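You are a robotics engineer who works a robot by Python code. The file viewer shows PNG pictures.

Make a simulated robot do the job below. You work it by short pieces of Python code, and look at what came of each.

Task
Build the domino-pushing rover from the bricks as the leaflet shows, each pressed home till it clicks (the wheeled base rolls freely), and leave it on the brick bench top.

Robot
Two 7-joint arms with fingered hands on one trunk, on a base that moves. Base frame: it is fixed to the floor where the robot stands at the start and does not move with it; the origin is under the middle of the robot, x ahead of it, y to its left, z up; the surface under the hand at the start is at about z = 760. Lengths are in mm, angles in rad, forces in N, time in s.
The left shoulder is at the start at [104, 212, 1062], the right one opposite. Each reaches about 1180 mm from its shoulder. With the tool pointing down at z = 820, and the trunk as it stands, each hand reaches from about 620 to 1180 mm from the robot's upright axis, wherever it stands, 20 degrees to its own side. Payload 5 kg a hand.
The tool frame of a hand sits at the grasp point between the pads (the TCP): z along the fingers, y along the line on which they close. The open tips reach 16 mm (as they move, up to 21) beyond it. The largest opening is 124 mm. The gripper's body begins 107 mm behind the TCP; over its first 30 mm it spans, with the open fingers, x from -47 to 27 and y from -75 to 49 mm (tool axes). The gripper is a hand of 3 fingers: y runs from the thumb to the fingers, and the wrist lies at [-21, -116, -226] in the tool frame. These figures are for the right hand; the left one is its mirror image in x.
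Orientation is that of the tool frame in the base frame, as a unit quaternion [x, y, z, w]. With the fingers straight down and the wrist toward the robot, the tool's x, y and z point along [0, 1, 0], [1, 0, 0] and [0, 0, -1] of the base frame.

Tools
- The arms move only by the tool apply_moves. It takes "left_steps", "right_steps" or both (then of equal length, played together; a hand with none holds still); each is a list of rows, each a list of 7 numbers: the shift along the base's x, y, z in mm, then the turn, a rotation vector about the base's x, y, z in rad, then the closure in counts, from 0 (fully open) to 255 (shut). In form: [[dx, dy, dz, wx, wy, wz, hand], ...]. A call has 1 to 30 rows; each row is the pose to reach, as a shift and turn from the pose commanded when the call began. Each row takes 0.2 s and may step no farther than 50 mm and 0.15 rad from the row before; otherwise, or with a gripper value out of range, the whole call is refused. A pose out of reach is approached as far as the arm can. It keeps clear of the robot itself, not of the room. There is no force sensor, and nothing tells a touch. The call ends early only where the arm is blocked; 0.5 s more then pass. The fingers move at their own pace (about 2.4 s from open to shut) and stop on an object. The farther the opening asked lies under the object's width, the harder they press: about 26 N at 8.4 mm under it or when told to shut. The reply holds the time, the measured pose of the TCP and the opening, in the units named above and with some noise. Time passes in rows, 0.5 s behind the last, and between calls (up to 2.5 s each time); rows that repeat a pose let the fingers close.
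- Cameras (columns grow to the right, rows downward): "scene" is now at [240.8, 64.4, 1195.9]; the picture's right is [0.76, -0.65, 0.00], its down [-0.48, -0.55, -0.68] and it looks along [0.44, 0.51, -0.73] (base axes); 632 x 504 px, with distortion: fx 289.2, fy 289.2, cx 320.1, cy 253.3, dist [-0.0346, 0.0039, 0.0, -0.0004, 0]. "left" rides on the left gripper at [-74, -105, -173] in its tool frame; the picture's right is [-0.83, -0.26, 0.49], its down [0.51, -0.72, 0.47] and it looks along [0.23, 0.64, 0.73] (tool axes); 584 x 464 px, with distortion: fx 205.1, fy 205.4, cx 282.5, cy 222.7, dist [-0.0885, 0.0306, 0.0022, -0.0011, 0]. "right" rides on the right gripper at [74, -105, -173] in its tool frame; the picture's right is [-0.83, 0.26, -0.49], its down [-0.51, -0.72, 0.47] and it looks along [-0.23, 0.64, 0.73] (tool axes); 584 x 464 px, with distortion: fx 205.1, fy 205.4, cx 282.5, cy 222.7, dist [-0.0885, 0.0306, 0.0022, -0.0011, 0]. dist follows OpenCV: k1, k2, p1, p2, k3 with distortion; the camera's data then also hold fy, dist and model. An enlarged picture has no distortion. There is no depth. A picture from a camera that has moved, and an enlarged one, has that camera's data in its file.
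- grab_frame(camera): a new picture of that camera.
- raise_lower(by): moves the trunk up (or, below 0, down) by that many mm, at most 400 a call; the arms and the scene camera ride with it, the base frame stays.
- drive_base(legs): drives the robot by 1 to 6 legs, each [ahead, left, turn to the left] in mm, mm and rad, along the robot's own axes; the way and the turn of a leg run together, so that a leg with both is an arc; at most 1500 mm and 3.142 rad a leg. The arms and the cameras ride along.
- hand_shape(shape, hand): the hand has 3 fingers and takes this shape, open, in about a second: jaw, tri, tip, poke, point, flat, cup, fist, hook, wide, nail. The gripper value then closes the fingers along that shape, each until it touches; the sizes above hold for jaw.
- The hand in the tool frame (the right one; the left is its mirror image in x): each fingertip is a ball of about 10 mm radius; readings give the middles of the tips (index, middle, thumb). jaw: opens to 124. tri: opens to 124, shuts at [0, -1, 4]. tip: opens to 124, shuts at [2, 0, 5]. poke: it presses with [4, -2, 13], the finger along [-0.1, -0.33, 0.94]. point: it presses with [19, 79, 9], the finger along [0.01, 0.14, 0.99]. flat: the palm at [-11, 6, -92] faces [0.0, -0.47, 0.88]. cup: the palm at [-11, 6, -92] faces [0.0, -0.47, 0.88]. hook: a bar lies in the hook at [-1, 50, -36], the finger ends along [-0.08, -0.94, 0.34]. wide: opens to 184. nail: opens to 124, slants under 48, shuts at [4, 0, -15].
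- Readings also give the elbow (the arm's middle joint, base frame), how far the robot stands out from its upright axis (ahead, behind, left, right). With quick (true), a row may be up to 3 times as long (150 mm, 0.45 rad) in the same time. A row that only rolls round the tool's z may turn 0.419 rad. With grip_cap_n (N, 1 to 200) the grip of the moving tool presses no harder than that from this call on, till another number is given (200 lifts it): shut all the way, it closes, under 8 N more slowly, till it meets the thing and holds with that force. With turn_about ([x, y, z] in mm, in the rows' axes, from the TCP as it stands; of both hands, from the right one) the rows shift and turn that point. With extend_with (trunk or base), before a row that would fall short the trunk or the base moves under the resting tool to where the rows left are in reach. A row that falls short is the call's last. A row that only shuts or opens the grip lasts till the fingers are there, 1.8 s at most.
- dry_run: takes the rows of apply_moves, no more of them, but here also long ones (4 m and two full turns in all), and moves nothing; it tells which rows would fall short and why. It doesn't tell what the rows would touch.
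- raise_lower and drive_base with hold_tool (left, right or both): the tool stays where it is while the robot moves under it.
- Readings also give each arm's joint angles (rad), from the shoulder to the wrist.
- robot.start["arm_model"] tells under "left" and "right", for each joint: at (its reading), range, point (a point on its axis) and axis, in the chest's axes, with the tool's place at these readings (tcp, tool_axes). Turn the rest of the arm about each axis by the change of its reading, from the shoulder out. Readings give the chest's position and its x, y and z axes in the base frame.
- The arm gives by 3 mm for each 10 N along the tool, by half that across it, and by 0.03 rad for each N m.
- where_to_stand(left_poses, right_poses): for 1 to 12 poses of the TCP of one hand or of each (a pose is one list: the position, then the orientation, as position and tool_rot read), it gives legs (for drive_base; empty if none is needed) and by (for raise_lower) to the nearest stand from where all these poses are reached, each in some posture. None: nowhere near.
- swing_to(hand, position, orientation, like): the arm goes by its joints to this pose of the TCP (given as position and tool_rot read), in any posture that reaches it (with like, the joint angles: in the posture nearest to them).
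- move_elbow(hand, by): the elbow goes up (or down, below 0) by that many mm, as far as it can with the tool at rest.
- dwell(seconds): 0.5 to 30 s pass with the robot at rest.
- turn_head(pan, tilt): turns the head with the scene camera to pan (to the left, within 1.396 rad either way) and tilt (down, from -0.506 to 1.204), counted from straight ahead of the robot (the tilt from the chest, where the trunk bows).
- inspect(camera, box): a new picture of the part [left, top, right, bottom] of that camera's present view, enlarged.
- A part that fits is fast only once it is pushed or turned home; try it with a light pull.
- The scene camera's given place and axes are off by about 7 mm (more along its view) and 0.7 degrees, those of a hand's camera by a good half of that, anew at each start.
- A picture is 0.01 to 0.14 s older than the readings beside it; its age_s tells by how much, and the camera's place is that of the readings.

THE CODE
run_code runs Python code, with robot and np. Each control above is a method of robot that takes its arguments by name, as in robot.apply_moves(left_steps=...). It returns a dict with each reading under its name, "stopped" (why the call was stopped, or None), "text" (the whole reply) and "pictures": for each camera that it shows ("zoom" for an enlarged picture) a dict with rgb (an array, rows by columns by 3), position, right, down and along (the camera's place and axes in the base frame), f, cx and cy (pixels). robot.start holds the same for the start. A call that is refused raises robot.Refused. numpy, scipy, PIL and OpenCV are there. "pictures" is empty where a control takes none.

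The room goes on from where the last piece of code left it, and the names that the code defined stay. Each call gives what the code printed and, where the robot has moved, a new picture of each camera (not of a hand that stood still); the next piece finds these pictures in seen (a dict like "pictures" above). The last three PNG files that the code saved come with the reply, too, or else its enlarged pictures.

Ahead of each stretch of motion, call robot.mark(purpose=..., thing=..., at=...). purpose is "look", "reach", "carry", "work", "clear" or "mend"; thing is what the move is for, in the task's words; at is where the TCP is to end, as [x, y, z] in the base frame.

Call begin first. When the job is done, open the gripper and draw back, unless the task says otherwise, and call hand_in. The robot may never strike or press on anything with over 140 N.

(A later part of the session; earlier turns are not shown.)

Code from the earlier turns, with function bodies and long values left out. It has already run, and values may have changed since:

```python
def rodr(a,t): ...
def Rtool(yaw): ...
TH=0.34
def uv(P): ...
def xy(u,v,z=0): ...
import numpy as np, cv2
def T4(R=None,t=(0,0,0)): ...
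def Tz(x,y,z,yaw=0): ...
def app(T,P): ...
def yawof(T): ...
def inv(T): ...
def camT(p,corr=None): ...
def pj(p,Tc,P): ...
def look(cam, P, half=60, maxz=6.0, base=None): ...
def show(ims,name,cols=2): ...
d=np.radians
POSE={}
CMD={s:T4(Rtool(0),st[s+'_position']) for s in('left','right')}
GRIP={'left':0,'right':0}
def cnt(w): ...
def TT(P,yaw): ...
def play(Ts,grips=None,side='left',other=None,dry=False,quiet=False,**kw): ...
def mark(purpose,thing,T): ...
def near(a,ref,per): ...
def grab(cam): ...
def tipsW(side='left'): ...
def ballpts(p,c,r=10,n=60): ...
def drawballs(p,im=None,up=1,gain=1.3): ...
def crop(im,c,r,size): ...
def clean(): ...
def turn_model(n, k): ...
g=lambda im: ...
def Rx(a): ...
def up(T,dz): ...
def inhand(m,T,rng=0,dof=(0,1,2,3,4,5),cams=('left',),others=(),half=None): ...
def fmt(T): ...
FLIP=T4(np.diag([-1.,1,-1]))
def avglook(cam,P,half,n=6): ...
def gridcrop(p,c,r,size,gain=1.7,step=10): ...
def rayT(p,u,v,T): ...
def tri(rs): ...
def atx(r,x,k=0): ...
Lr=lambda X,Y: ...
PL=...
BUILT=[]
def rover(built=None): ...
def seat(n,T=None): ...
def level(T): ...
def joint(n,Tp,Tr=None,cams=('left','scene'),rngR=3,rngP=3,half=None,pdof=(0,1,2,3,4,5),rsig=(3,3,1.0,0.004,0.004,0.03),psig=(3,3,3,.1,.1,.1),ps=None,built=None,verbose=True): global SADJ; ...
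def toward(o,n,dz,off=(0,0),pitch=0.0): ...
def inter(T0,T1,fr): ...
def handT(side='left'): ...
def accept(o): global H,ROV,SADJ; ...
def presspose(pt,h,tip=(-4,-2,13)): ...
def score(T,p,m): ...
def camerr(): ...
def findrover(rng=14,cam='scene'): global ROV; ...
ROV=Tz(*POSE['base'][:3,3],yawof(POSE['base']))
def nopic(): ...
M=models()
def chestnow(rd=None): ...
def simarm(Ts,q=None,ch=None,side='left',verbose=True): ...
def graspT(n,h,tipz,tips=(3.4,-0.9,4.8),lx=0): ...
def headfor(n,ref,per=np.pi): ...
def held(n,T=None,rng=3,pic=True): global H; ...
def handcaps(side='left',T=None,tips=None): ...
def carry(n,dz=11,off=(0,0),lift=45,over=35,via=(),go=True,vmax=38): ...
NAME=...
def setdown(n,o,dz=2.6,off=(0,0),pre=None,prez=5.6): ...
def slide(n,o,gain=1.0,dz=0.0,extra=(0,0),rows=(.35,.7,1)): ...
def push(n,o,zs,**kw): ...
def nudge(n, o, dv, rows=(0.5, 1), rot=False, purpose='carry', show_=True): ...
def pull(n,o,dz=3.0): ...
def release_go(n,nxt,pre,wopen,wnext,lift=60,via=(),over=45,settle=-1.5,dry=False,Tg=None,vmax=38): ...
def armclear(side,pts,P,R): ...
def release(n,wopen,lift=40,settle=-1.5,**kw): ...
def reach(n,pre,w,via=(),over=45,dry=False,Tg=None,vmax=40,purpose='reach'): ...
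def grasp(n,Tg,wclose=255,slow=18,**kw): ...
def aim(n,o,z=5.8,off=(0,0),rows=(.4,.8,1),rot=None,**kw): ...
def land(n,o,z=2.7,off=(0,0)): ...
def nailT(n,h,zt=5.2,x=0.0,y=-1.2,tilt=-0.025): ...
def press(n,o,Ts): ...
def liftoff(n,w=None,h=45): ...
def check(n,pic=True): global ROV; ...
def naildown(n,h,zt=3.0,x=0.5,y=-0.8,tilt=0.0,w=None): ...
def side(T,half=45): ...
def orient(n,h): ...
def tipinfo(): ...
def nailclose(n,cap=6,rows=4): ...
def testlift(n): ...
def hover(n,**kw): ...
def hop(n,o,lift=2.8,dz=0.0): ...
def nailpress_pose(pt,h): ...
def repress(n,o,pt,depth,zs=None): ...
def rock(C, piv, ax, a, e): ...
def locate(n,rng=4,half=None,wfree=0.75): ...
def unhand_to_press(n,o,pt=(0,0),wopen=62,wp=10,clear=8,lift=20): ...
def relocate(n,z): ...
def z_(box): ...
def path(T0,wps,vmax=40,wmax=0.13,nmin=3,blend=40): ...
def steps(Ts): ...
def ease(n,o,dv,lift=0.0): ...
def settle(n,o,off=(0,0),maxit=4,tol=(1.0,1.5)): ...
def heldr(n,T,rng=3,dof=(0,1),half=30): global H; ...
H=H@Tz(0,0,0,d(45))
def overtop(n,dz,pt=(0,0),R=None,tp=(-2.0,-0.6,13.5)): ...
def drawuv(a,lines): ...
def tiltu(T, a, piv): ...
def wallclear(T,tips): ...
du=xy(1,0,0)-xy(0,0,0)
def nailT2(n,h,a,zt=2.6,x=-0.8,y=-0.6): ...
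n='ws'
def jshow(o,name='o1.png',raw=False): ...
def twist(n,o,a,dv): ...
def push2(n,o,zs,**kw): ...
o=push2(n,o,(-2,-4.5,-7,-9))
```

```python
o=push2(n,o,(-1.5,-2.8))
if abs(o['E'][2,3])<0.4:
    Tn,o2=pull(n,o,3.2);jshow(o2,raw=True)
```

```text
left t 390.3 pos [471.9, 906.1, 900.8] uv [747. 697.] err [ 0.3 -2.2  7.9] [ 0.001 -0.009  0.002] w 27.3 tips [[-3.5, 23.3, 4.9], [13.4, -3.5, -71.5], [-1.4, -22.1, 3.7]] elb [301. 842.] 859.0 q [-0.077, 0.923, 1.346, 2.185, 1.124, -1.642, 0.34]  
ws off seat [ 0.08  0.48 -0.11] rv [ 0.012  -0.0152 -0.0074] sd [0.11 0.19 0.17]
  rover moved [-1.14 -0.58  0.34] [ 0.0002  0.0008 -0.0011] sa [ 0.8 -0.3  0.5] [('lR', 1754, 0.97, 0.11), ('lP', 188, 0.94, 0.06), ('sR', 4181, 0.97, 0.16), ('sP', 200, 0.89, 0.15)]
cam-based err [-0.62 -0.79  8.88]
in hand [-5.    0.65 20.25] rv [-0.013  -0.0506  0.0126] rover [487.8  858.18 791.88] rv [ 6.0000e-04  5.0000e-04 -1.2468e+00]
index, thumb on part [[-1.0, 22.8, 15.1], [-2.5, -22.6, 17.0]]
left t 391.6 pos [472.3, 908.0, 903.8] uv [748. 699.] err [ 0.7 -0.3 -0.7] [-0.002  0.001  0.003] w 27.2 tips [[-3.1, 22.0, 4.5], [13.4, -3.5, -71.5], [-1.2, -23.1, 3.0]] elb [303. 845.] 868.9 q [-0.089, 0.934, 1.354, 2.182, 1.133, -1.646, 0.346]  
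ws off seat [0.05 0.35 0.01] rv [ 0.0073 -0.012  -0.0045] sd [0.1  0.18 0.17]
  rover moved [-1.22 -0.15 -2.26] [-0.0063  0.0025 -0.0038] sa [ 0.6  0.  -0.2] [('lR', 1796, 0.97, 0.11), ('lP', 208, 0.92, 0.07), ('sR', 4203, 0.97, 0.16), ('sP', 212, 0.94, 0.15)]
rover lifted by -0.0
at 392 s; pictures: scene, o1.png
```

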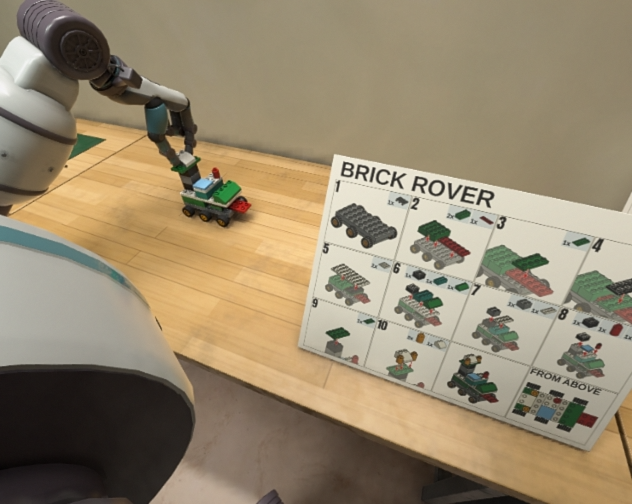

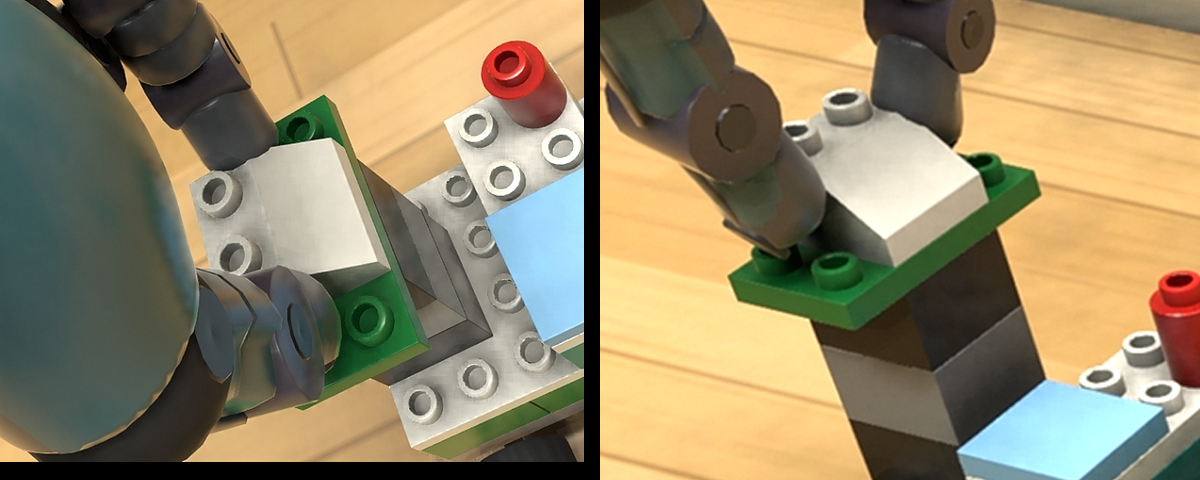

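```python
release(n,44,lift=42,settle=-1.0);o=check(n);BUILT.append(n)
print(uv(ROV[:3,3]),np.degrees(yawof(ROV)-TH))
for m_,hds in(('oA',(-60,-85,-110)),('oB',(-65,-80))):
  for hd in hds:
    h=d(hd)+TH;Tg=graspT(m_,h,16.5,tips=(-1.6,-1.2,4.8));pre=up(Tg,38)
    Ts=path(CMD['left'],[TT(xy(860,420,925),d(hd*.75)+TH),T4(None,-15*du)@up(pre,50),pre],vmax=44,wmax=0.135,blend=60);print(m_,hd,wallclear(Tg,np.array([[-2.1,24.6,4.5],[13.3,-3.6,-56.5],[0.8,-27.1,3.5]])));S=simarm(Ts+[Tg]);play(Ts+[Tg],dry=True)
```

```text
rover moved [-1.3 -0.2  0. ] -0.003 [(0.15, 0.97)]
ws off seat [0.08 0.2  0.13] rv [ 0.004  -0.0049 -0.0011] sd [0.09 0.11 0.14]
  rover moved [ 0.01 -0.01  0.03] [-0.001  -0.0007 -0.    ] sa [ 0.3 -0.3  0.5] [('lR', 2013, 0.98, 0.11), ('lP', 326, 0.96, 0.06), ('sR', 4196, 0.97, 0.16), ('sP', 326, 0.94, 0.14)]
[745.05396612 647.53167326] -91.1203845051942
oA -60 (np.float64(100.6), np.float64(138.0))
sim: end elbow [647. 675.] 1150 lowest elbow over bench 886 leaflet clear 95 err 0.0 q [-0.42  2.02  0.81  1.85  1.62 -0.59  0.13]
17 rows: every row is in reach
left fingertips at the last pose, as now bent (base frame): [[802.0, 470.0, 776.0], [783.0, 504.0, 839.0], [754.0, 513.0, 777.0]]
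oA -85 (np.float64(117.6), np.float64(87.7))
sim: end elbow [659. 658.] 1144 lowest elbow over bench 885 leaflet clear 126 err 0.0 q [-0.48  2.06  0.87  1.7   2.17 -0.7  -0.72]
18 rows: every row is in reach
left fingertips at the last pose, as now bent (base frame): [[791.0, 461.0, 776.0], [788.0, 500.0, 839.0], [765.0, 520.0, 777.0]]
oA -110 (np.float64(107.2), np.float64(39.7))
sim: end elbow [680. 621.] 1144 lowest elbow over bench 889 leaflet clear 167 err 0.0 q [-0.54  2.14  0.9   1.54  2.45 -0.96 -1.3 ]
20 rows: every row is in reach
left fingertips at the last pose, as now bent (base frame): [[777.0, 458.0, 776.0], [791.0, 494.0, 839.0], [779.0, 523.0, 777.0]]
oB -65 (np.float64(13.4), np.float64(38.1))
sim: end elbow [735. 424.] 1104 lowest elbow over bench 886 leaflet clear 54 err 0.0 q [-0.78  2.55  1.2   1.25  1.8  -0.69 -0.04]
23 rows: every row is in reach
left fingertips at the last pose, as now bent (base frame): [[973.0, 250.0, 776.0], [957.0, 286.0, 839.0], [928.0, 297.0, 777.0]]
oB -80 (np.float64(23.7), np.float64(7.7))
sim: end elbow [737. 421.] 1033 lowest elbow over bench 885 leaflet clear 30 err 0.5 q [-0.98  2.55  1.57  1.14  1.8  -0.91 -0.45]
24 rows: every row is in reach
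left fingertips at the last pose, as now bent (base frame): [[966.0, 244.0, 776.0], [960.0, 283.0, 839.0], [935.0, 301.0, 777.0]]
at 393 s; pictures: scene, left, o1.png
```

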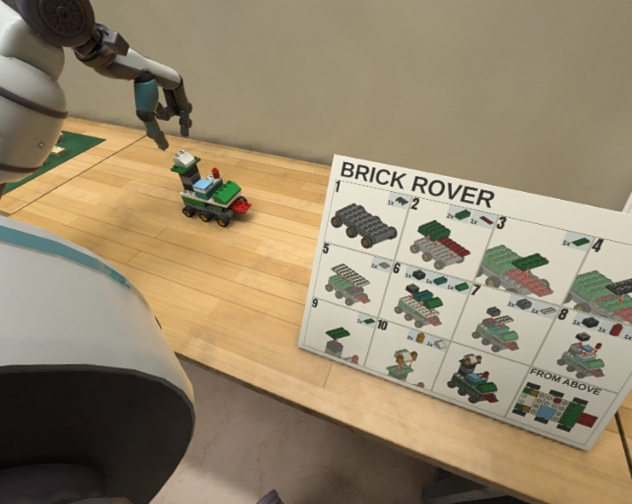

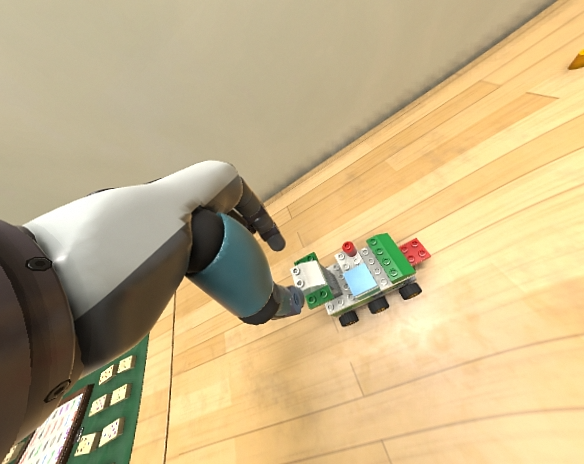

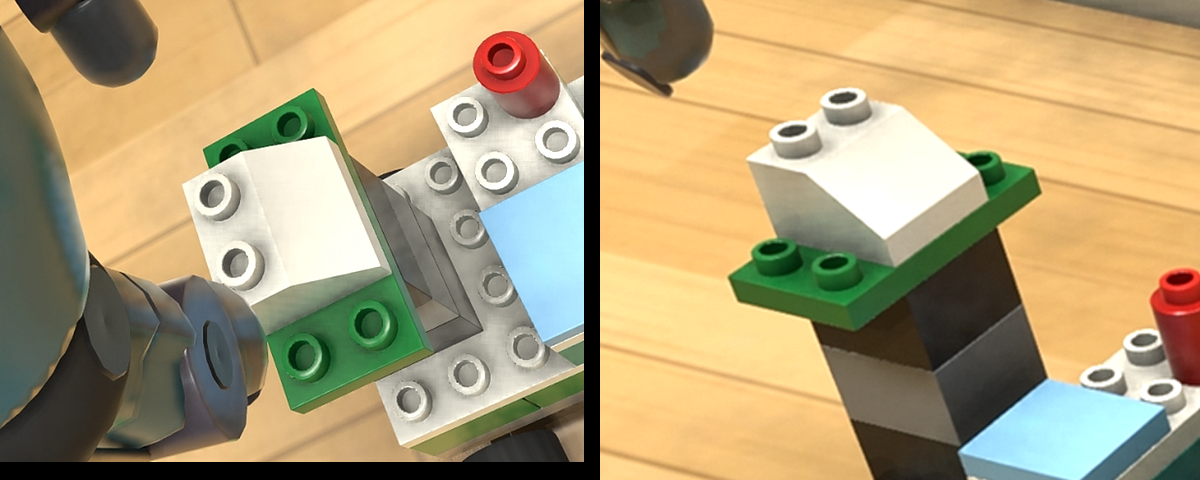

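```python
def camfore(s,T):
    el,wr=s[1][3],s[1][5];c=app(T,(-74,-105,-173));u_=(el-wr)/np.linalg.norm(el-wr);t=(c-wr)@u_;return round(t),round(np.linalg.norm(c-wr-t*u_))
# reference: the teal pick
Tt=T4(Rtool(d(-131)+TH),xy(577,467,816));St=simarm([Tt],q=[-0.115,1.133,0.93,2.332,2.051,-1.693,-1.25],verbose=False);print('teal ref',camfore(St[0],Tt))
for m_,hds in(('oB',(-60,-66,-71)),('oA',(-111,69,64))):
    for hd in hds:
        Tq=TT(seat(m_)[:3,3]+[0,0,21],d(hd)+TH);Ts=path(CMD['left'],[TT(xy(860,420,925),d(-55)+TH),up(Tq,35),Tq],vmax=44,wmax=0.135,blend=60)
        print(m_,hd,end=' ');S=simarm(Ts);print('   cam-forearm',camfore(S[-1],Tq),np.round(uv(S[-1][1][5])))
print(uv(grab('scene')['position']),grab('scene')['position']);nopic()
```

```text
teal ref (104, 32)
oB -60 sim: end elbow [330. 840.] 863 lowest elbow over bench 863 leaflet clear 172 err 0.0 q [-0.    0.97  1.34  1.94  1.73 -1.75 -0.63]
   cam-forearm (88, 66) [682. 799.]
oB -66 sim: end elbow [338. 841.] 868 lowest elbow over bench 868 leaflet clear 172 err 0.0 q [ 0.    0.99  1.32  1.91  1.77 -1.78 -0.72]
   cam-forearm (93, 57) [694. 802.]
oB -71 sim: end elbow [344. 842.] 873 lowest elbow over bench 873 leaflet clear 172 err 0.0 q [ 0.    1.    1.31  1.88  1.81 -1.81 -0.79]
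   cam-forearm (97, 50) [704. 804.]
oA -111 sim: end elbow [425. 848.] 963 lowest elbow over bench 886 leaflet clear 173 err 0.0 q [-0.05  1.26  1.13  1.61  2.03 -1.97 -1.42]
   cam-forearm (108, 17) [831. 787.]
oA 69 sim: end elbow [377. 874.] 1065 lowest elbow over bench 886 leaflet clear 148 err 0.0 q [-0.91  1.25  1.73  2.18  1.04 -1.94  1.84]
   cam-forearm (-78, 77) [708. 587.]
oA 64 sim: end elbow [371. 875.] 1036 lowest elbow over bench 886 leaflet clear 151 err 0.0 q [-0.72  1.23  1.59  2.2   0.98 -1.94  1.72]
   cam-forearm (-77, 78) [700. 592.]
[307.25011691 213.98573704] [ 218.3  304.2 1194.8]
at 393 s; pictures: o1.png
```

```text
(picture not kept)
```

```python
PL['oA'],PL['oB']=(-40,-24,89.6),(-40,24,89.6)
n='oA';h=d(-66)+TH;orient(n,h);Tg=graspT(n,h,17.3,tips=(-1.8,-1.2,4.8));pre=up(Tg,38)
Ts=path(CMD['left'],[TT(xy(845,430,922),d(-48)+TH),up(pre,45),pre],vmax=44,wmax=0.135,blend=60);steps(Ts);S=simarm(Ts+[Tg]);assert min(s[3] for s in S)>50
mark('reach',NAME[n],Tg);play(Ts,cnt(30));locate(n,half=36)
```

```text
max step 40.9 0.118 rows 16
sim: end elbow [648. 673.] 1150 lowest elbow over bench 886 leaflet clear 102 err 0.0 q [-0.42  2.03  0.82  1.82  1.77 -0.59 -0.1 ]
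left t 396.9 pos [777.6, 490.2, 818.4] uv [897. 203.] err [-2.1 -1.1 -1.7] [ 0.004 -0.     0.004] w 30.5 tips [[-0.6, 24.6, 4.8], [13.2, -4.2, -57.3], [-0.6, -26.1, 3.2]] elb [641. 679.] 1156.0 q [-0.386, 2.011, 0.86, 1.827, 1.78, -0.665, -0.087]  
oA shift [ 0.5 -0.8] 0.0 [(0.09, 0.98)] free z -0.9
at 397 s; pictures: scene, left, o1.png
```

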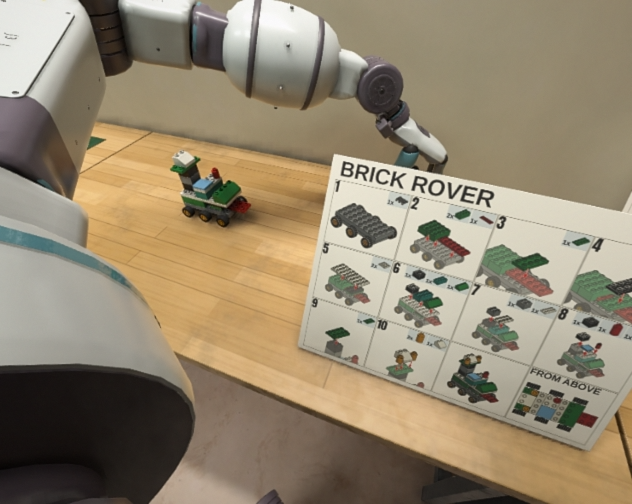

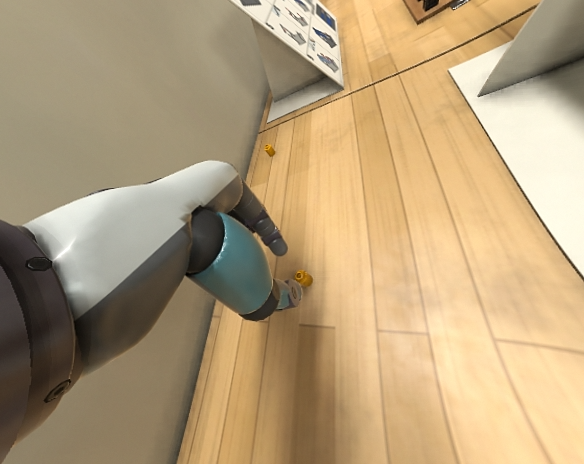

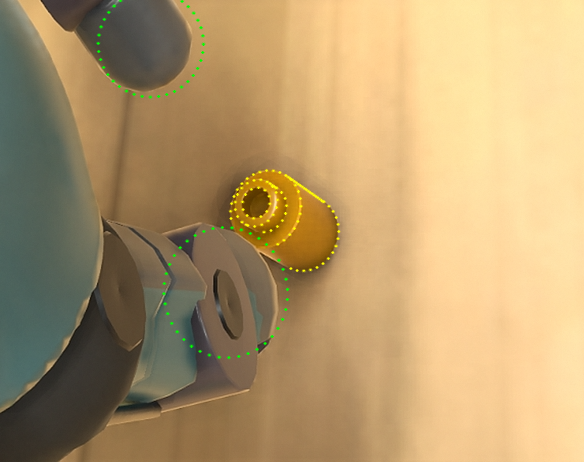

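```python
Tg=graspT(n,h,17.8,tips=(-1.8,-1.2,4.8));mark('reach',NAME[n],Tg)
play(path(CMD['left'],[up(Tg,18),Tg],vmax=22,blend=10));camerr();T=heldr(n,POSE[n])
T2,ps,e=inhand(M[n],T,0,dof=(0,1,2),half=30);print('free z',fmt(inv(handT())@T2@FLIP),e)
```

```text
left t 397.9 pos [780.4, 490.9, 783.0] uv [899. 203.] err [0.2 0.4 0.4] [ 0.004 -0.     0.004] w 30.5 tips [[-0.6, 24.6, 4.8], [13.2, -4.2, -57.3], [-0.6, -26.1, 3.2]] elb [650. 676.] 1143.9 q [-0.431, 2.021, 0.834, 1.824, 1.751, -0.6, -0.079]  
cam-based err [-0.89  0.66  1.33]
oA world [779.1  490.94 760.  ] rv [-0.     -0.     -2.3827] in hand [-0.43  0.12 23.93] rv [-0.0054 -0.0052  0.0025] [(0.09, 0.97)]
index, thumb on part [[0.2, 24.6, 19.0], [0.3, -26.1, 20.9]]
free z [-1.72 -1.55 20.91] rv [-0.0054 -0.0052  0.0025] [(0.05, 0.97)]
at 398 s; pictures: scene, left, o1.png
```

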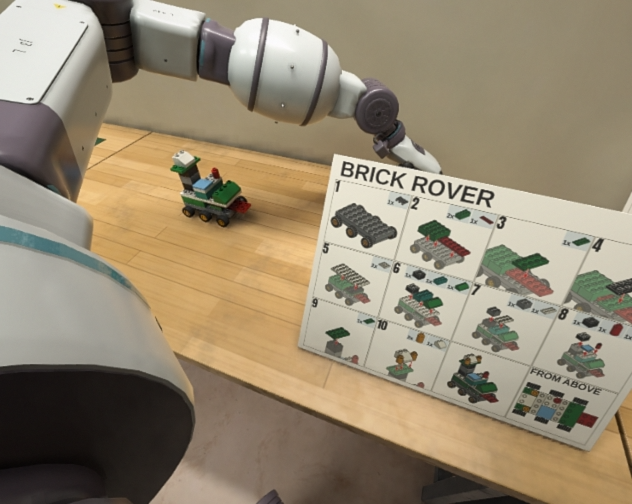

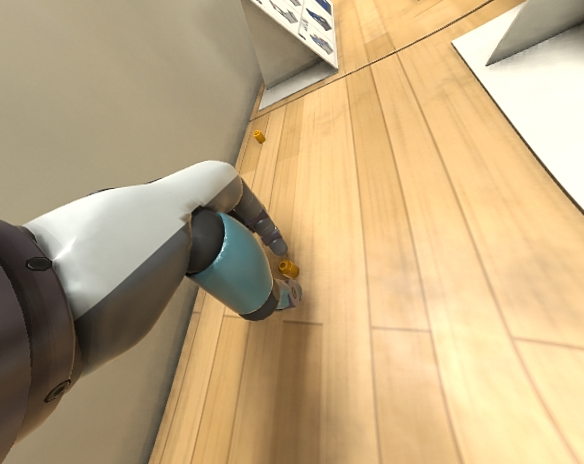

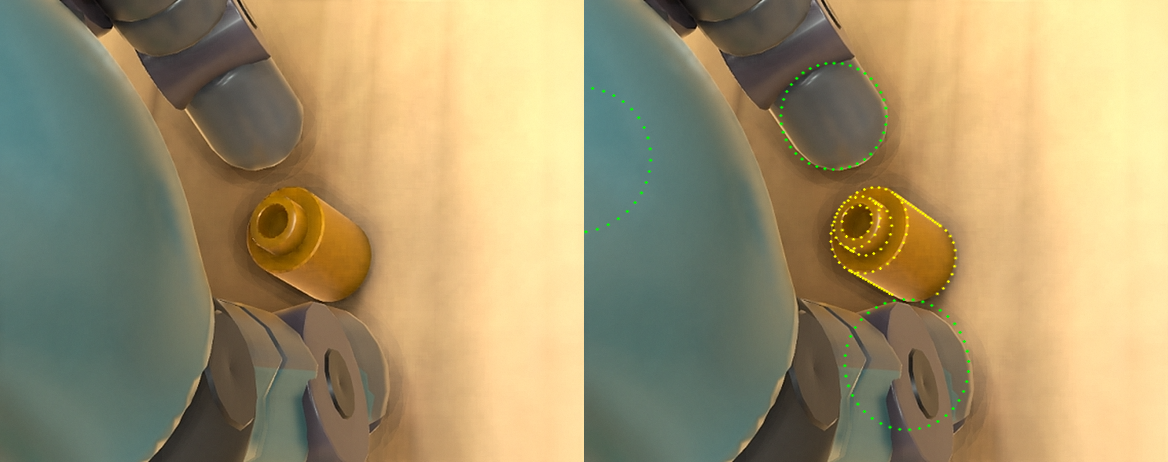

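```python
C=up(CMD['left']@T4(None,(0.5,0,0)),-0.7);play([C,C],[GRIP['left'],255],grip_cap_n=14)
T=heldr(n,T2,dof=(0,1,2,3,4))
```

```text
left t 399.4 pos [778.7, 489.9, 782.2] uv [897. 202.] err [-1.9 -0.9  0.3] [ 0.004 -0.     0.004] w 13.1 tips [[-2.7, 14.4, 4.7], [12.4, -3.9, -59.1], [0.2, -16.5, 2.6]] elb [650. 676.] 1143.9 q [-0.431, 2.021, 0.833, 1.824, 1.749, -0.597, -0.079]  
oA world [776.99 492.93 760.27] rv [-0.0027  0.037  -2.3822] in hand [-0.79 -1.47 22.28] rv [0.0219 0.0016 0.003 ] [(0.06, 1.0)]
index, thumb on part [[1.8, 15.5, 17.9], [-1.0, -15.5, 19.3]]
at 399 s; pictures: scene, left, o1.png
```

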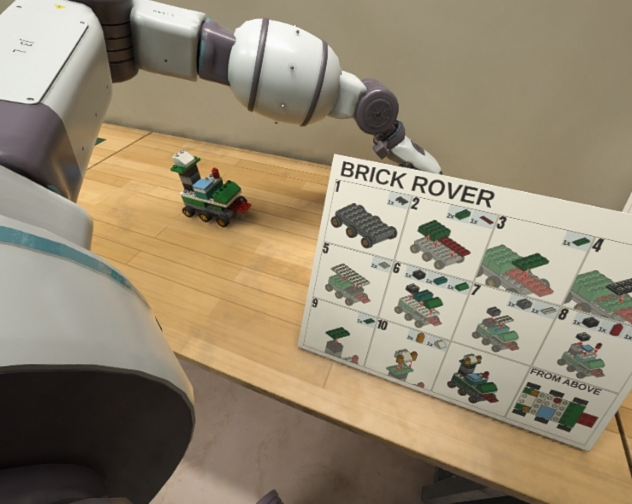

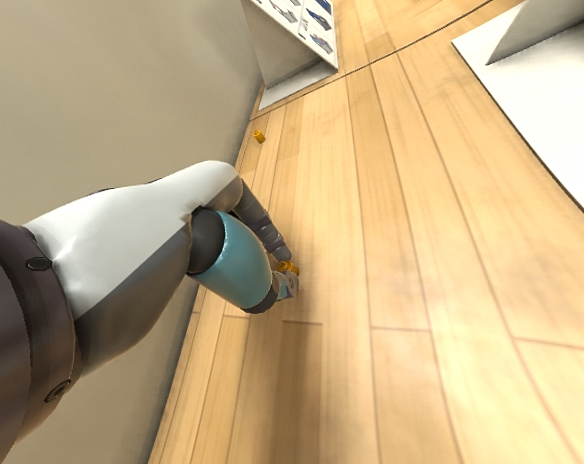

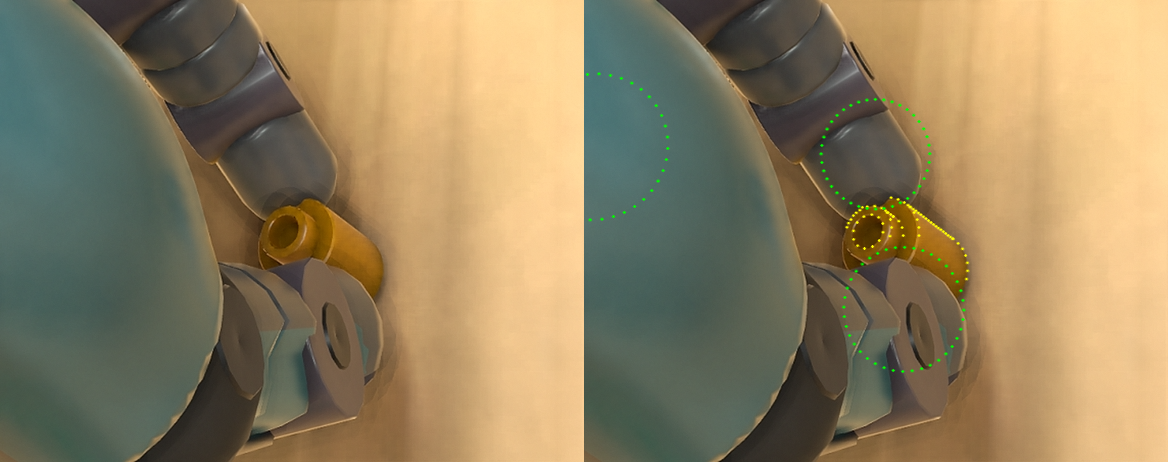

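```python
mark('carry',NAME[n],up(CMD['left'],22));play([up(CMD['left'],z) for z in(3,10,22)]);T=heldr(n,handT()@H,dof=(0,1,2,3,4))
```

```text
left t 400.4 pos [778.9, 490.3, 804.0] uv [898. 202.] err [-1.7 -0.5  0.1] [ 0.003 -0.001  0.004] w 11.0 tips [[-2.7, 14.4, 4.7], [11.8, -3.7, -71.0], [1.3, -16.6, 2.6]] elb [642. 675.] 1153.7 q [-0.4, 2.014, 0.841, 1.827, 1.766, -0.632, -0.082]  
oA world [778.52 490.6  780.63] rv [-0.0039  0.0437 -2.3828] in hand [-0.1  -0.67 23.51] rv [0.0298 0.0038 0.003 ] [(0.04, 0.96)]
index, thumb on part [[2.5, 14.5, 19.3], [-1.4, -16.5, 20.4]]
at 400 s; pictures: scene, left, o1.png
```

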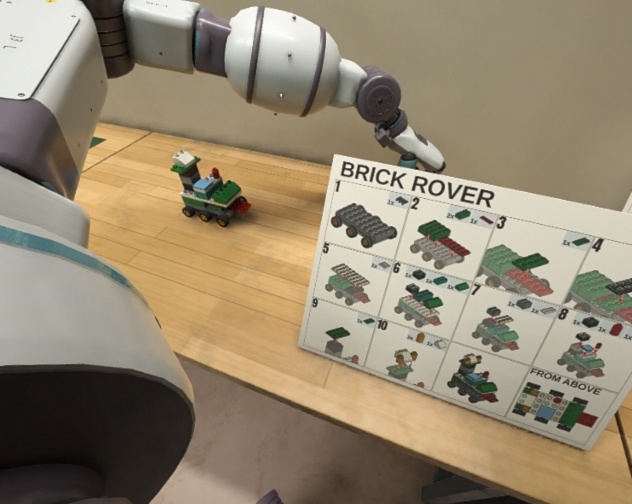

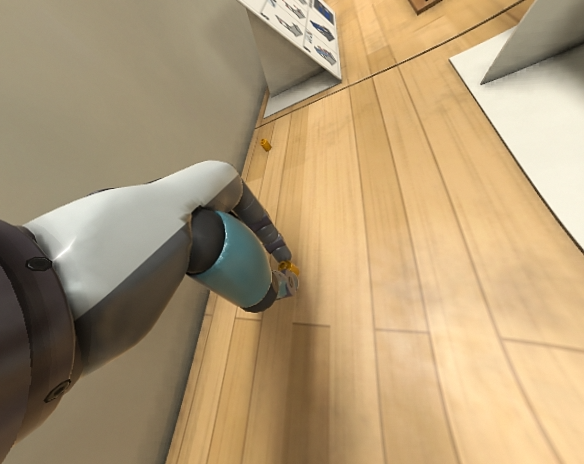

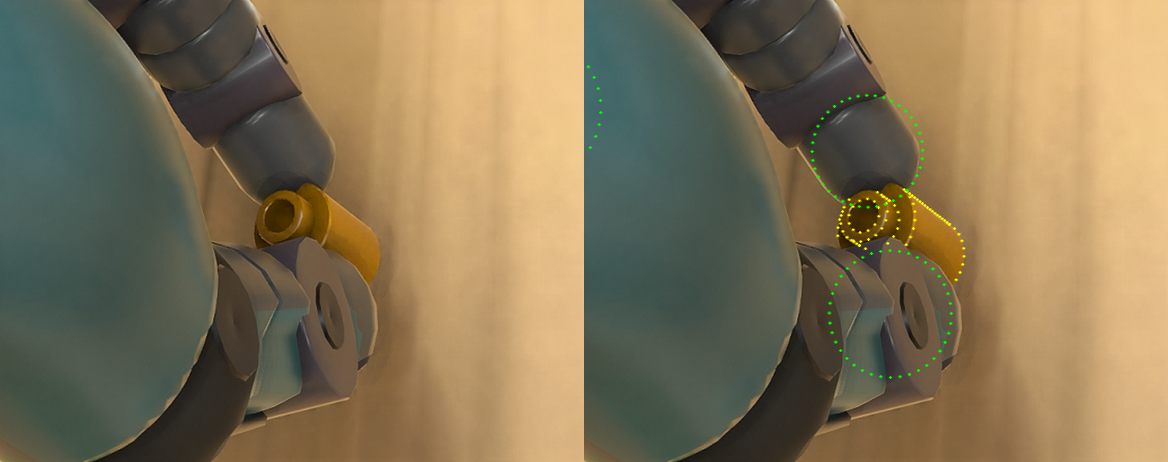

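```python
T=handT()@H;H=T4(H[:3,:3],(-1.1,-1.4,21.8));PSI=d(68);H=H@Tz(0,0,0,PSI)
hov=seat(n)@T4(None,(0.5,-4.5,10))@inv(H);C=CMD['left'];print(np.degrees(np.arctan2(hov[1,1],hov[0,1])-TH))
vias=[up(C,50),TT(xy(830,440,925),d(-67)+TH),T4(None,ROV[:3,:3]@np.array([8,-5,0]))@up(hov,26)]
Ts=path(C,vias+[hov],vmax=38,wmax=0.13,blend=45);Ts=Ts[:-1]+inter(Ts[-2],Ts[-1],[.7,1]);steps(Ts);S=simarm(Ts)
for T_ in Ts[-7:]:print(np.round(app(inv(ROV),(T_@H)[:3,3])),end='; ')
assert min(s[3] for s in S)>50
mark('carry',NAME[n],hov);play(Ts);o=joint(n,handT()@H,rngR=4,half=50);accept(o);jshow(o);print(fmt(H@Tz(0,0,0,-PSI)@FLIP))
```

```text
-68.94482822526797
max step 37.6 0.006 rows 19
sim: end elbow [339. 844.] 875 lowest elbow over bench 875 leaflet clear 107 err 0.0 q [-0.02  1.    1.34  1.89  1.83 -1.79 -0.75]
[ 77.  22. 119.]; [ 43.   5. 121.]; [ 10. -12. 123.]; [-23. -29. 125.]; [-37. -30. 108.]; [-39. -29. 102.]; [-40. -28. 100.]; left t 404.5 pos [447.7, 890.2, 912.9] uv [719. 690.] err [-0.7  2.6 -0.8] [0.005 0.002 0.003] w 10.0 tips [[-2.7, 14.4, 4.7], [12.1, -1.7, -70.9], [-0.7, -15.7, 3.4]] elb [337. 847.] 879.2 q [-0.038, 1.0, 1.353, 1.888, 1.831, -1.778, -0.759]  
oA off seat [-1.62 -6.79  9.22] rv [-0.0014 -0.0058  0.0018] sd [0.19 0.18 0.17]
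  rover moved [0.05 1.74 0.95] [-0.      0.0016  0.0017] sa [1.9 0.1 1.6] [('lR', 2081, 0.98, 0.11), ('lP', 72, 0.92, 0.09), ('sR', 4227, 0.96, 0.15), ('sP', 58, 0.89, 0.14)]
[-1.01 -1.25 22.08] rv [ 0.0195 -0.001   0.003 ]
at 405 s; pictures: scene, left, o1.png
```

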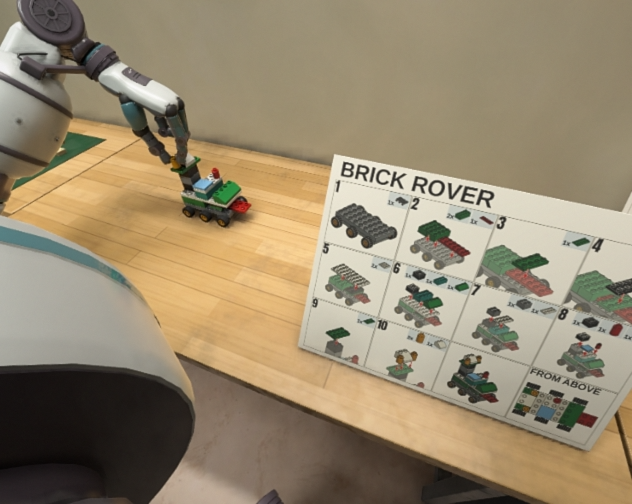

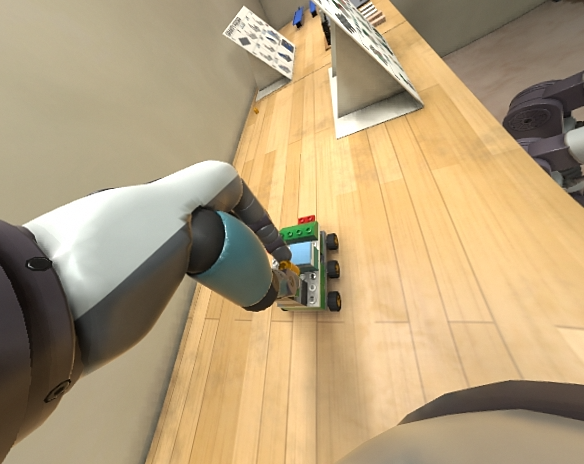

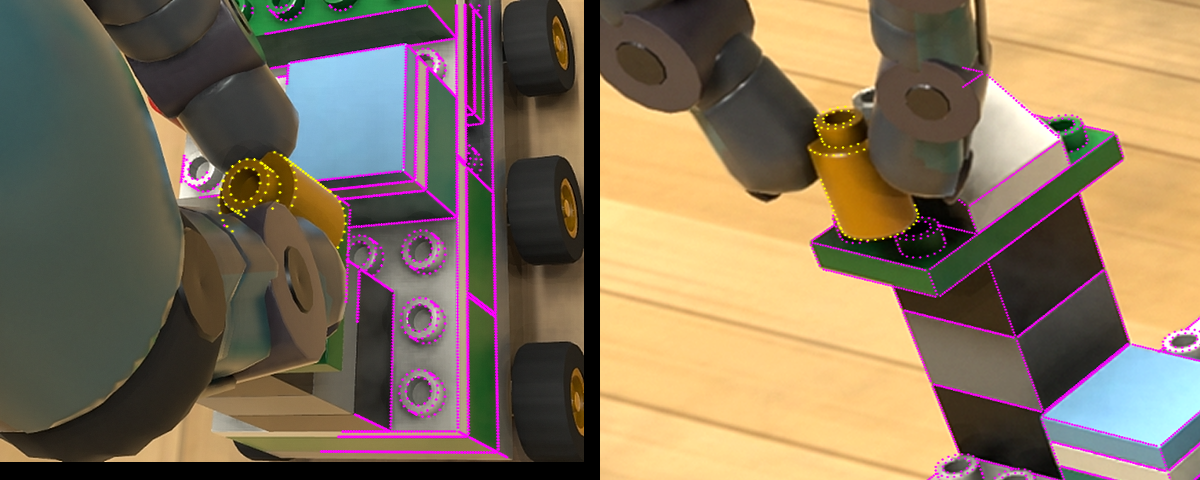

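```python
o=aim(n,o,z=6.3,off=(0,-1.0),rot=False);tipinfo()
```

```text
left t 405.4 pos [452.8, 887.5, 909.5] uv [723. 686.] err [-1.6 -0.4 -1.3] [0.008 0.004 0.004] w 11.3 tips [[-2.7, 14.4, 4.7], [12.1, -1.7, -70.9], [-0.4, -16.0, 2.9]] elb [340. 844.] 882.5 q [-0.037, 1.005, 1.339, 1.885, 1.827, -1.768, -0.761]  
oA off seat [ 0.42 -1.69  6.44] rv [-0.0122  0.024   0.0014] sd [0.25 0.23 0.16]
  rover moved [-0.8  -0.83  0.23] [0.0001 0.0012 0.    ] sa [0.8 0.6 1.8] [('lR', 2528, 0.98, 0.1), ('lP', 64, 0.98, 0.1), ('sR', 4236, 0.96, 0.15), ('sP', 57, 0.93, 0.14)]
{'cmd': array([ 1.62,  5.79, -2.92]), 'act': array([ 2.04,  5.1 , -2.78]), 'dread': array([ 2.56, -1.81, -0.48]), 'rot': False}
index, thumb on part [[15.1, 4.2, 17.7], [-14.0, -5.2, 18.0]]
at 405 s; pictures: scene, left, o1.png
```

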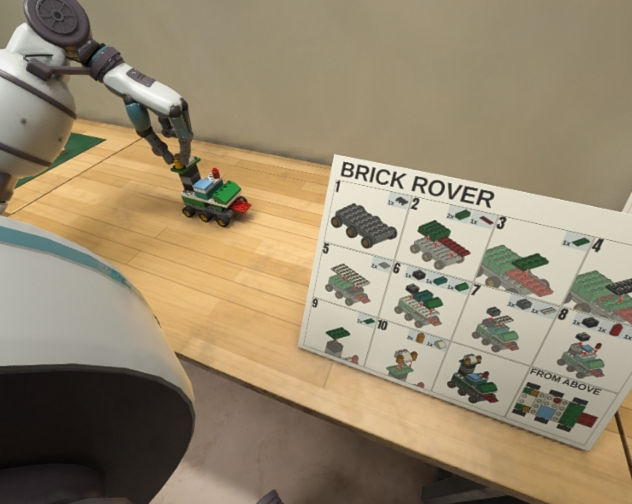

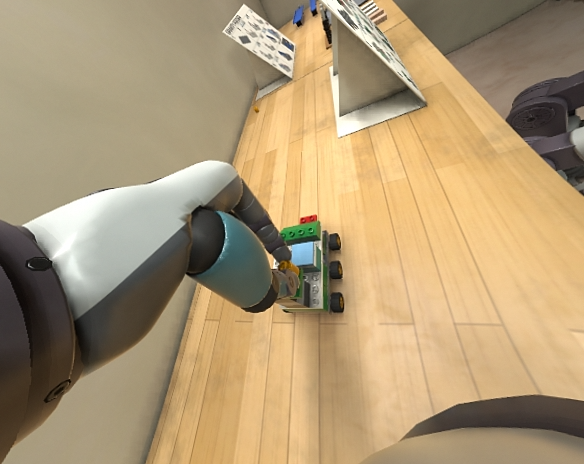

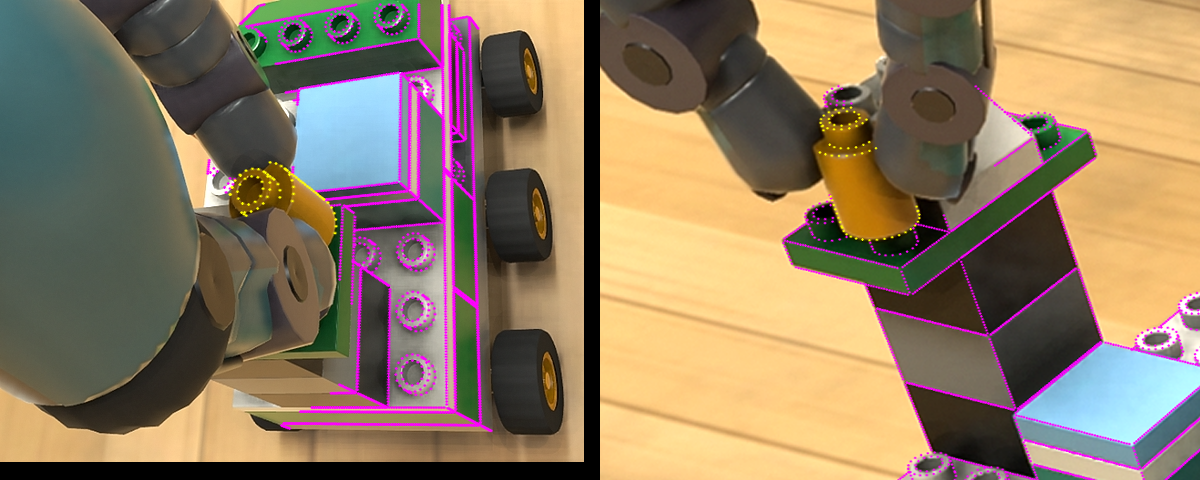

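```python
print(fmt(H@Tz(0,0,0,-PSI)@FLIP));o=land(n,o,z=2.9,off=(0.1,-0.1));print(fmt(H@Tz(0,0,0,-PSI)@FLIP));camerr()
```

```text
[-0.89 -1.98 21.57] rv [0.0492 0.0002 0.0029]
left t 406.4 pos [454.0, 888.5, 906.1] uv [724. 686.] err [-1.8 -0.2 -1.1] [0.006 0.005 0.003] w 11.7 tips [[-2.7, 14.4, 4.7], [12.1, -1.7, -70.9], [-0.4, -16.0, 2.9]] elb [335. 845.] 877.8 q [-0.037, 1.004, 1.332, 1.883, 1.824, -1.761, -0.764]  
oA off seat [ 0.58 -0.04  3.96] rv [0.0004 0.0479 0.0021] sd [0.23 0.21 0.17]
  rover moved [ 0.94 -0.16 -0.32] [-0.0009  0.0017  0.0008] sa [ 1.2 -0.4  1.4] [('lR', 2494, 0.98, 0.11), ('lP', 73, 0.92, 0.12), ('sR', 4201, 0.96, 0.15), ('sP', 55, 0.92, 0.14)]
{'cmd': array([-0.32,  1.59, -3.54]), 'act': array([ 0.16,  1.65, -2.48]), 'land': True}
[-0.65 -2.25 21.16] rv [0.0671 0.0206 0.0028]
cam-based err [-2.01 -1.03  0.73]
at 407 s; pictures: scene, o1.png
```

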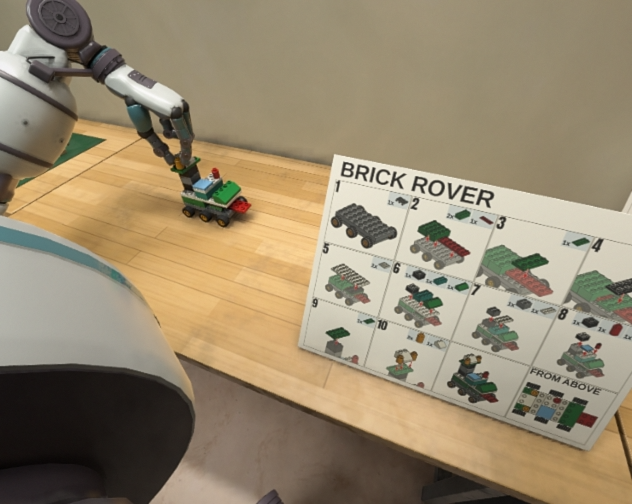

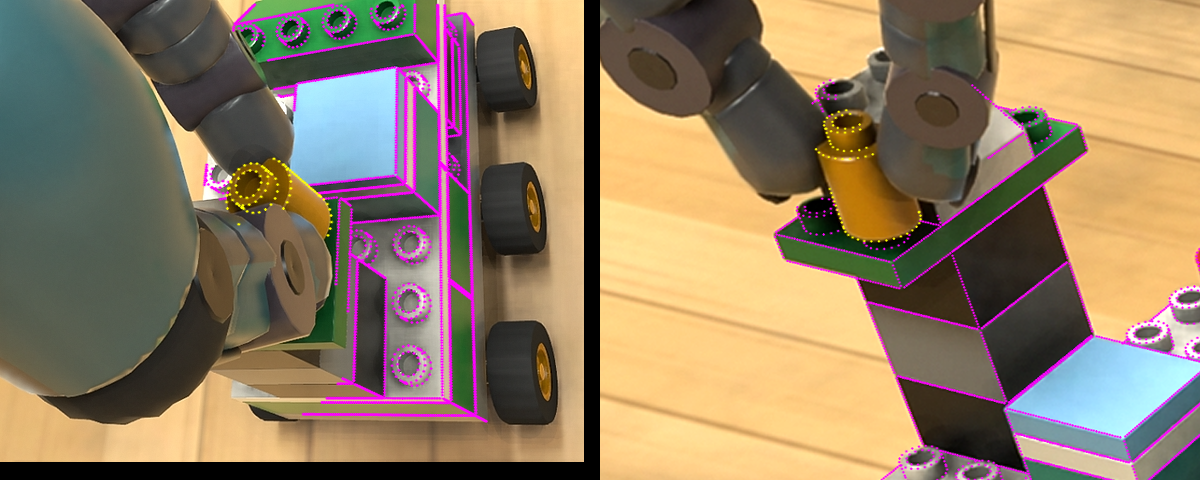

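```python
def closeup(n,name='o1.png',T=None):
    P=seat(n)[:3,3]+[0,0,12];p=look('scene',P,30);c=pj(p,camT(p),P)[0];a=look('left',P+[0,0,4],24);c2=pj(a,camT(a),P+[0,0,4])[0]
    show([crop(p['rgb'],c,62,560),crop(a['rgb'],c2,170,560)],name)
for k in range(3):
    oo=joint(n,o['Tp'],rngR=0,rngP=0,half=(34,42,50)[k],verbose=False);print(fmt(oo['E']),oo['q'])
closeup(n)
```

```text
[ 0.6  -0.06  3.98] rv [-0.0031  0.0487  0.0026] [('lR', 2061, 0.99, 0.09), ('lP', 74, 0.94, 0.1), ('sR', 4225, 0.96, 0.16), ('sP', 55, 0.92, 0.17)]
[ 0.61 -0.06  3.99] rv [-0.0021  0.0494  0.0026] [('lR', 2062, 0.99, 0.09), ('lP', 74, 0.94, 0.11), ('sR', 4219, 0.96, 0.16), ('sP', 55, 0.92, 0.17)]
[ 0.61 -0.06  4.  ] rv [-0.0018  0.0494  0.0026] [('lR', 2064, 0.99, 0.09), ('lP', 72, 0.91, 0.11), ('sR', 4215, 0.96, 0.16), ('sP', 54, 0.9, 0.17)]
at 407 s; pictures: o1.png
```

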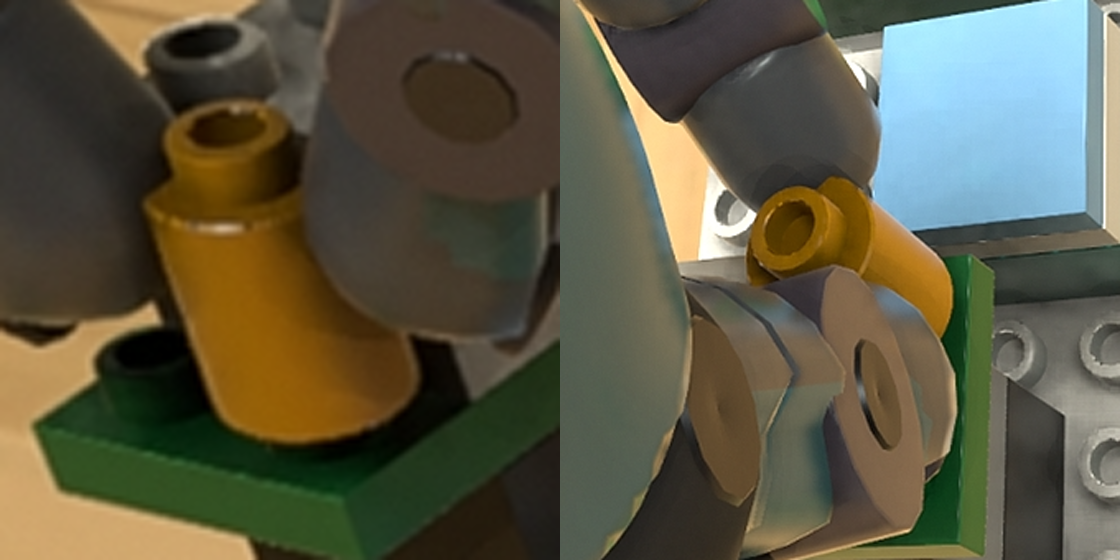

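```python
C=CMD['left'];E0=o['E'].copy();c=o['Tp'][:3,3];R_=ROV[:3,:3]
F=T4(None,R_@np.array([-0.6,0.05,0]))@T4(None,c)@T4(rodr(R_[:,1],-0.055))@T4(None,-c)@C
mark('work',NAME[n],F);play([up(C,2.2),up(inter(C,F,[.6])[0],3.0),up(F,3.0)])
o=joint(n,handT()@H,rngR=2.5,rngP=2,half=50);accept(o);jshow(o);print(fmt(H@Tz(0,0,0,-PSI)@FLIP))
```

```text
left t 407.6 pos [454.0, 889.2, 909.5] uv [725. 687.] err [-1.3 -1.2 -0.8] [ 0.003 -0.002  0.004] w 11.6 tips [[-2.7, 14.4, 4.7], [12.1, -1.7, -70.9], [-0.4, -16.0, 2.9]] elb [335. 842.] 869.6 q [-0.017, 0.99, 1.332, 1.861, 1.862, -1.758, -0.771]  
oA off seat [ 0.78 -0.37  5.63] rv [-0.0061 -0.0226  0.0037] sd [0.2  0.18 0.16]
  rover moved [ 1.11  0.39 -0.4 ] [-0.0015  0.0005 -0.0008] sa [ 1.9 -1.1  1. ] [('lR', 2183, 0.99, 0.09), ('lP', 69, 0.92, 0.09), ('sR', 4246, 0.96, 0.16), ('sP', 61, 0.94, 0.13)]
[-0.76 -2.12 21.56] rv [0.063  0.0065 0.0022]
at 408 s; pictures: scene, left, o1.png
```

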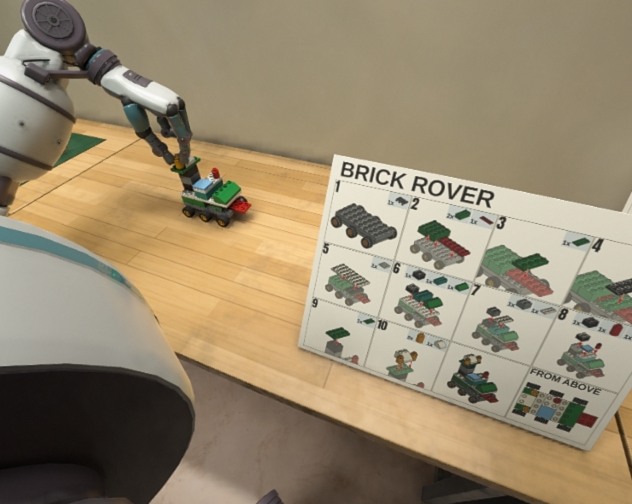

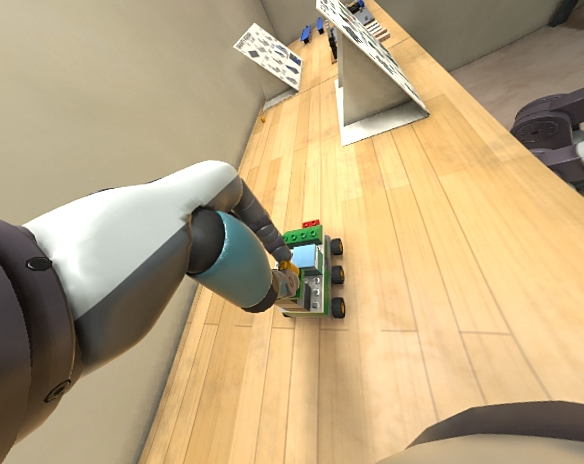

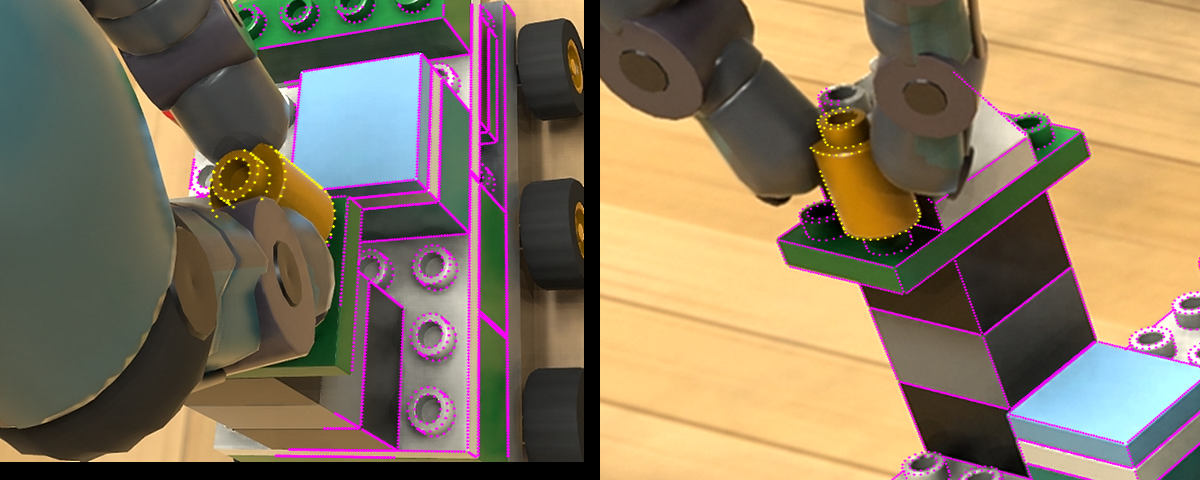

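```python
o=land(n,o,z=2.9);print(fmt(H@Tz(0,0,0,-PSI)@FLIP));camerr()
```

```text
left t 408.4 pos [454.4, 890.9, 907.1] uv [725. 688.] err [-1.  -0.4 -0.4] [ 0.003 -0.002  0.006] w 11.7 tips [[-2.7, 14.4, 4.7], [12.1, -1.7, -70.9], [-0.4, -16.0, 2.9]] elb [336. 843.] 871.8 q [-0.017, 0.99, 1.328, 1.857, 1.859, -1.754, -0.775]  
oA off seat [-0.1   0.57  3.99] rv [-0.0126 -0.0246  0.0032] sd [0.23 0.21 0.17]
  rover moved [-1.78  0.8  -1.3 ] [-0.0005  0.0011 -0.0002] sa [1.8 0.4 0. ] [('lR', 2776, 0.98, 0.11), ('lP', 70, 1.0, 0.11), ('sR', 4255, 0.97, 0.16), ('sP', 60, 0.94, 0.17)]
{'cmd': array([-0.78,  0.37, -2.73]), 'act': array([-0.88,  0.93, -1.63]), 'land': True}
[-1.09 -2.45 21.08] rv [0.0634 0.0002 0.0019]
cam-based err [-0.41 -0.27 -1.3 ]
at 408 s; pictures: scene, o1.png
```

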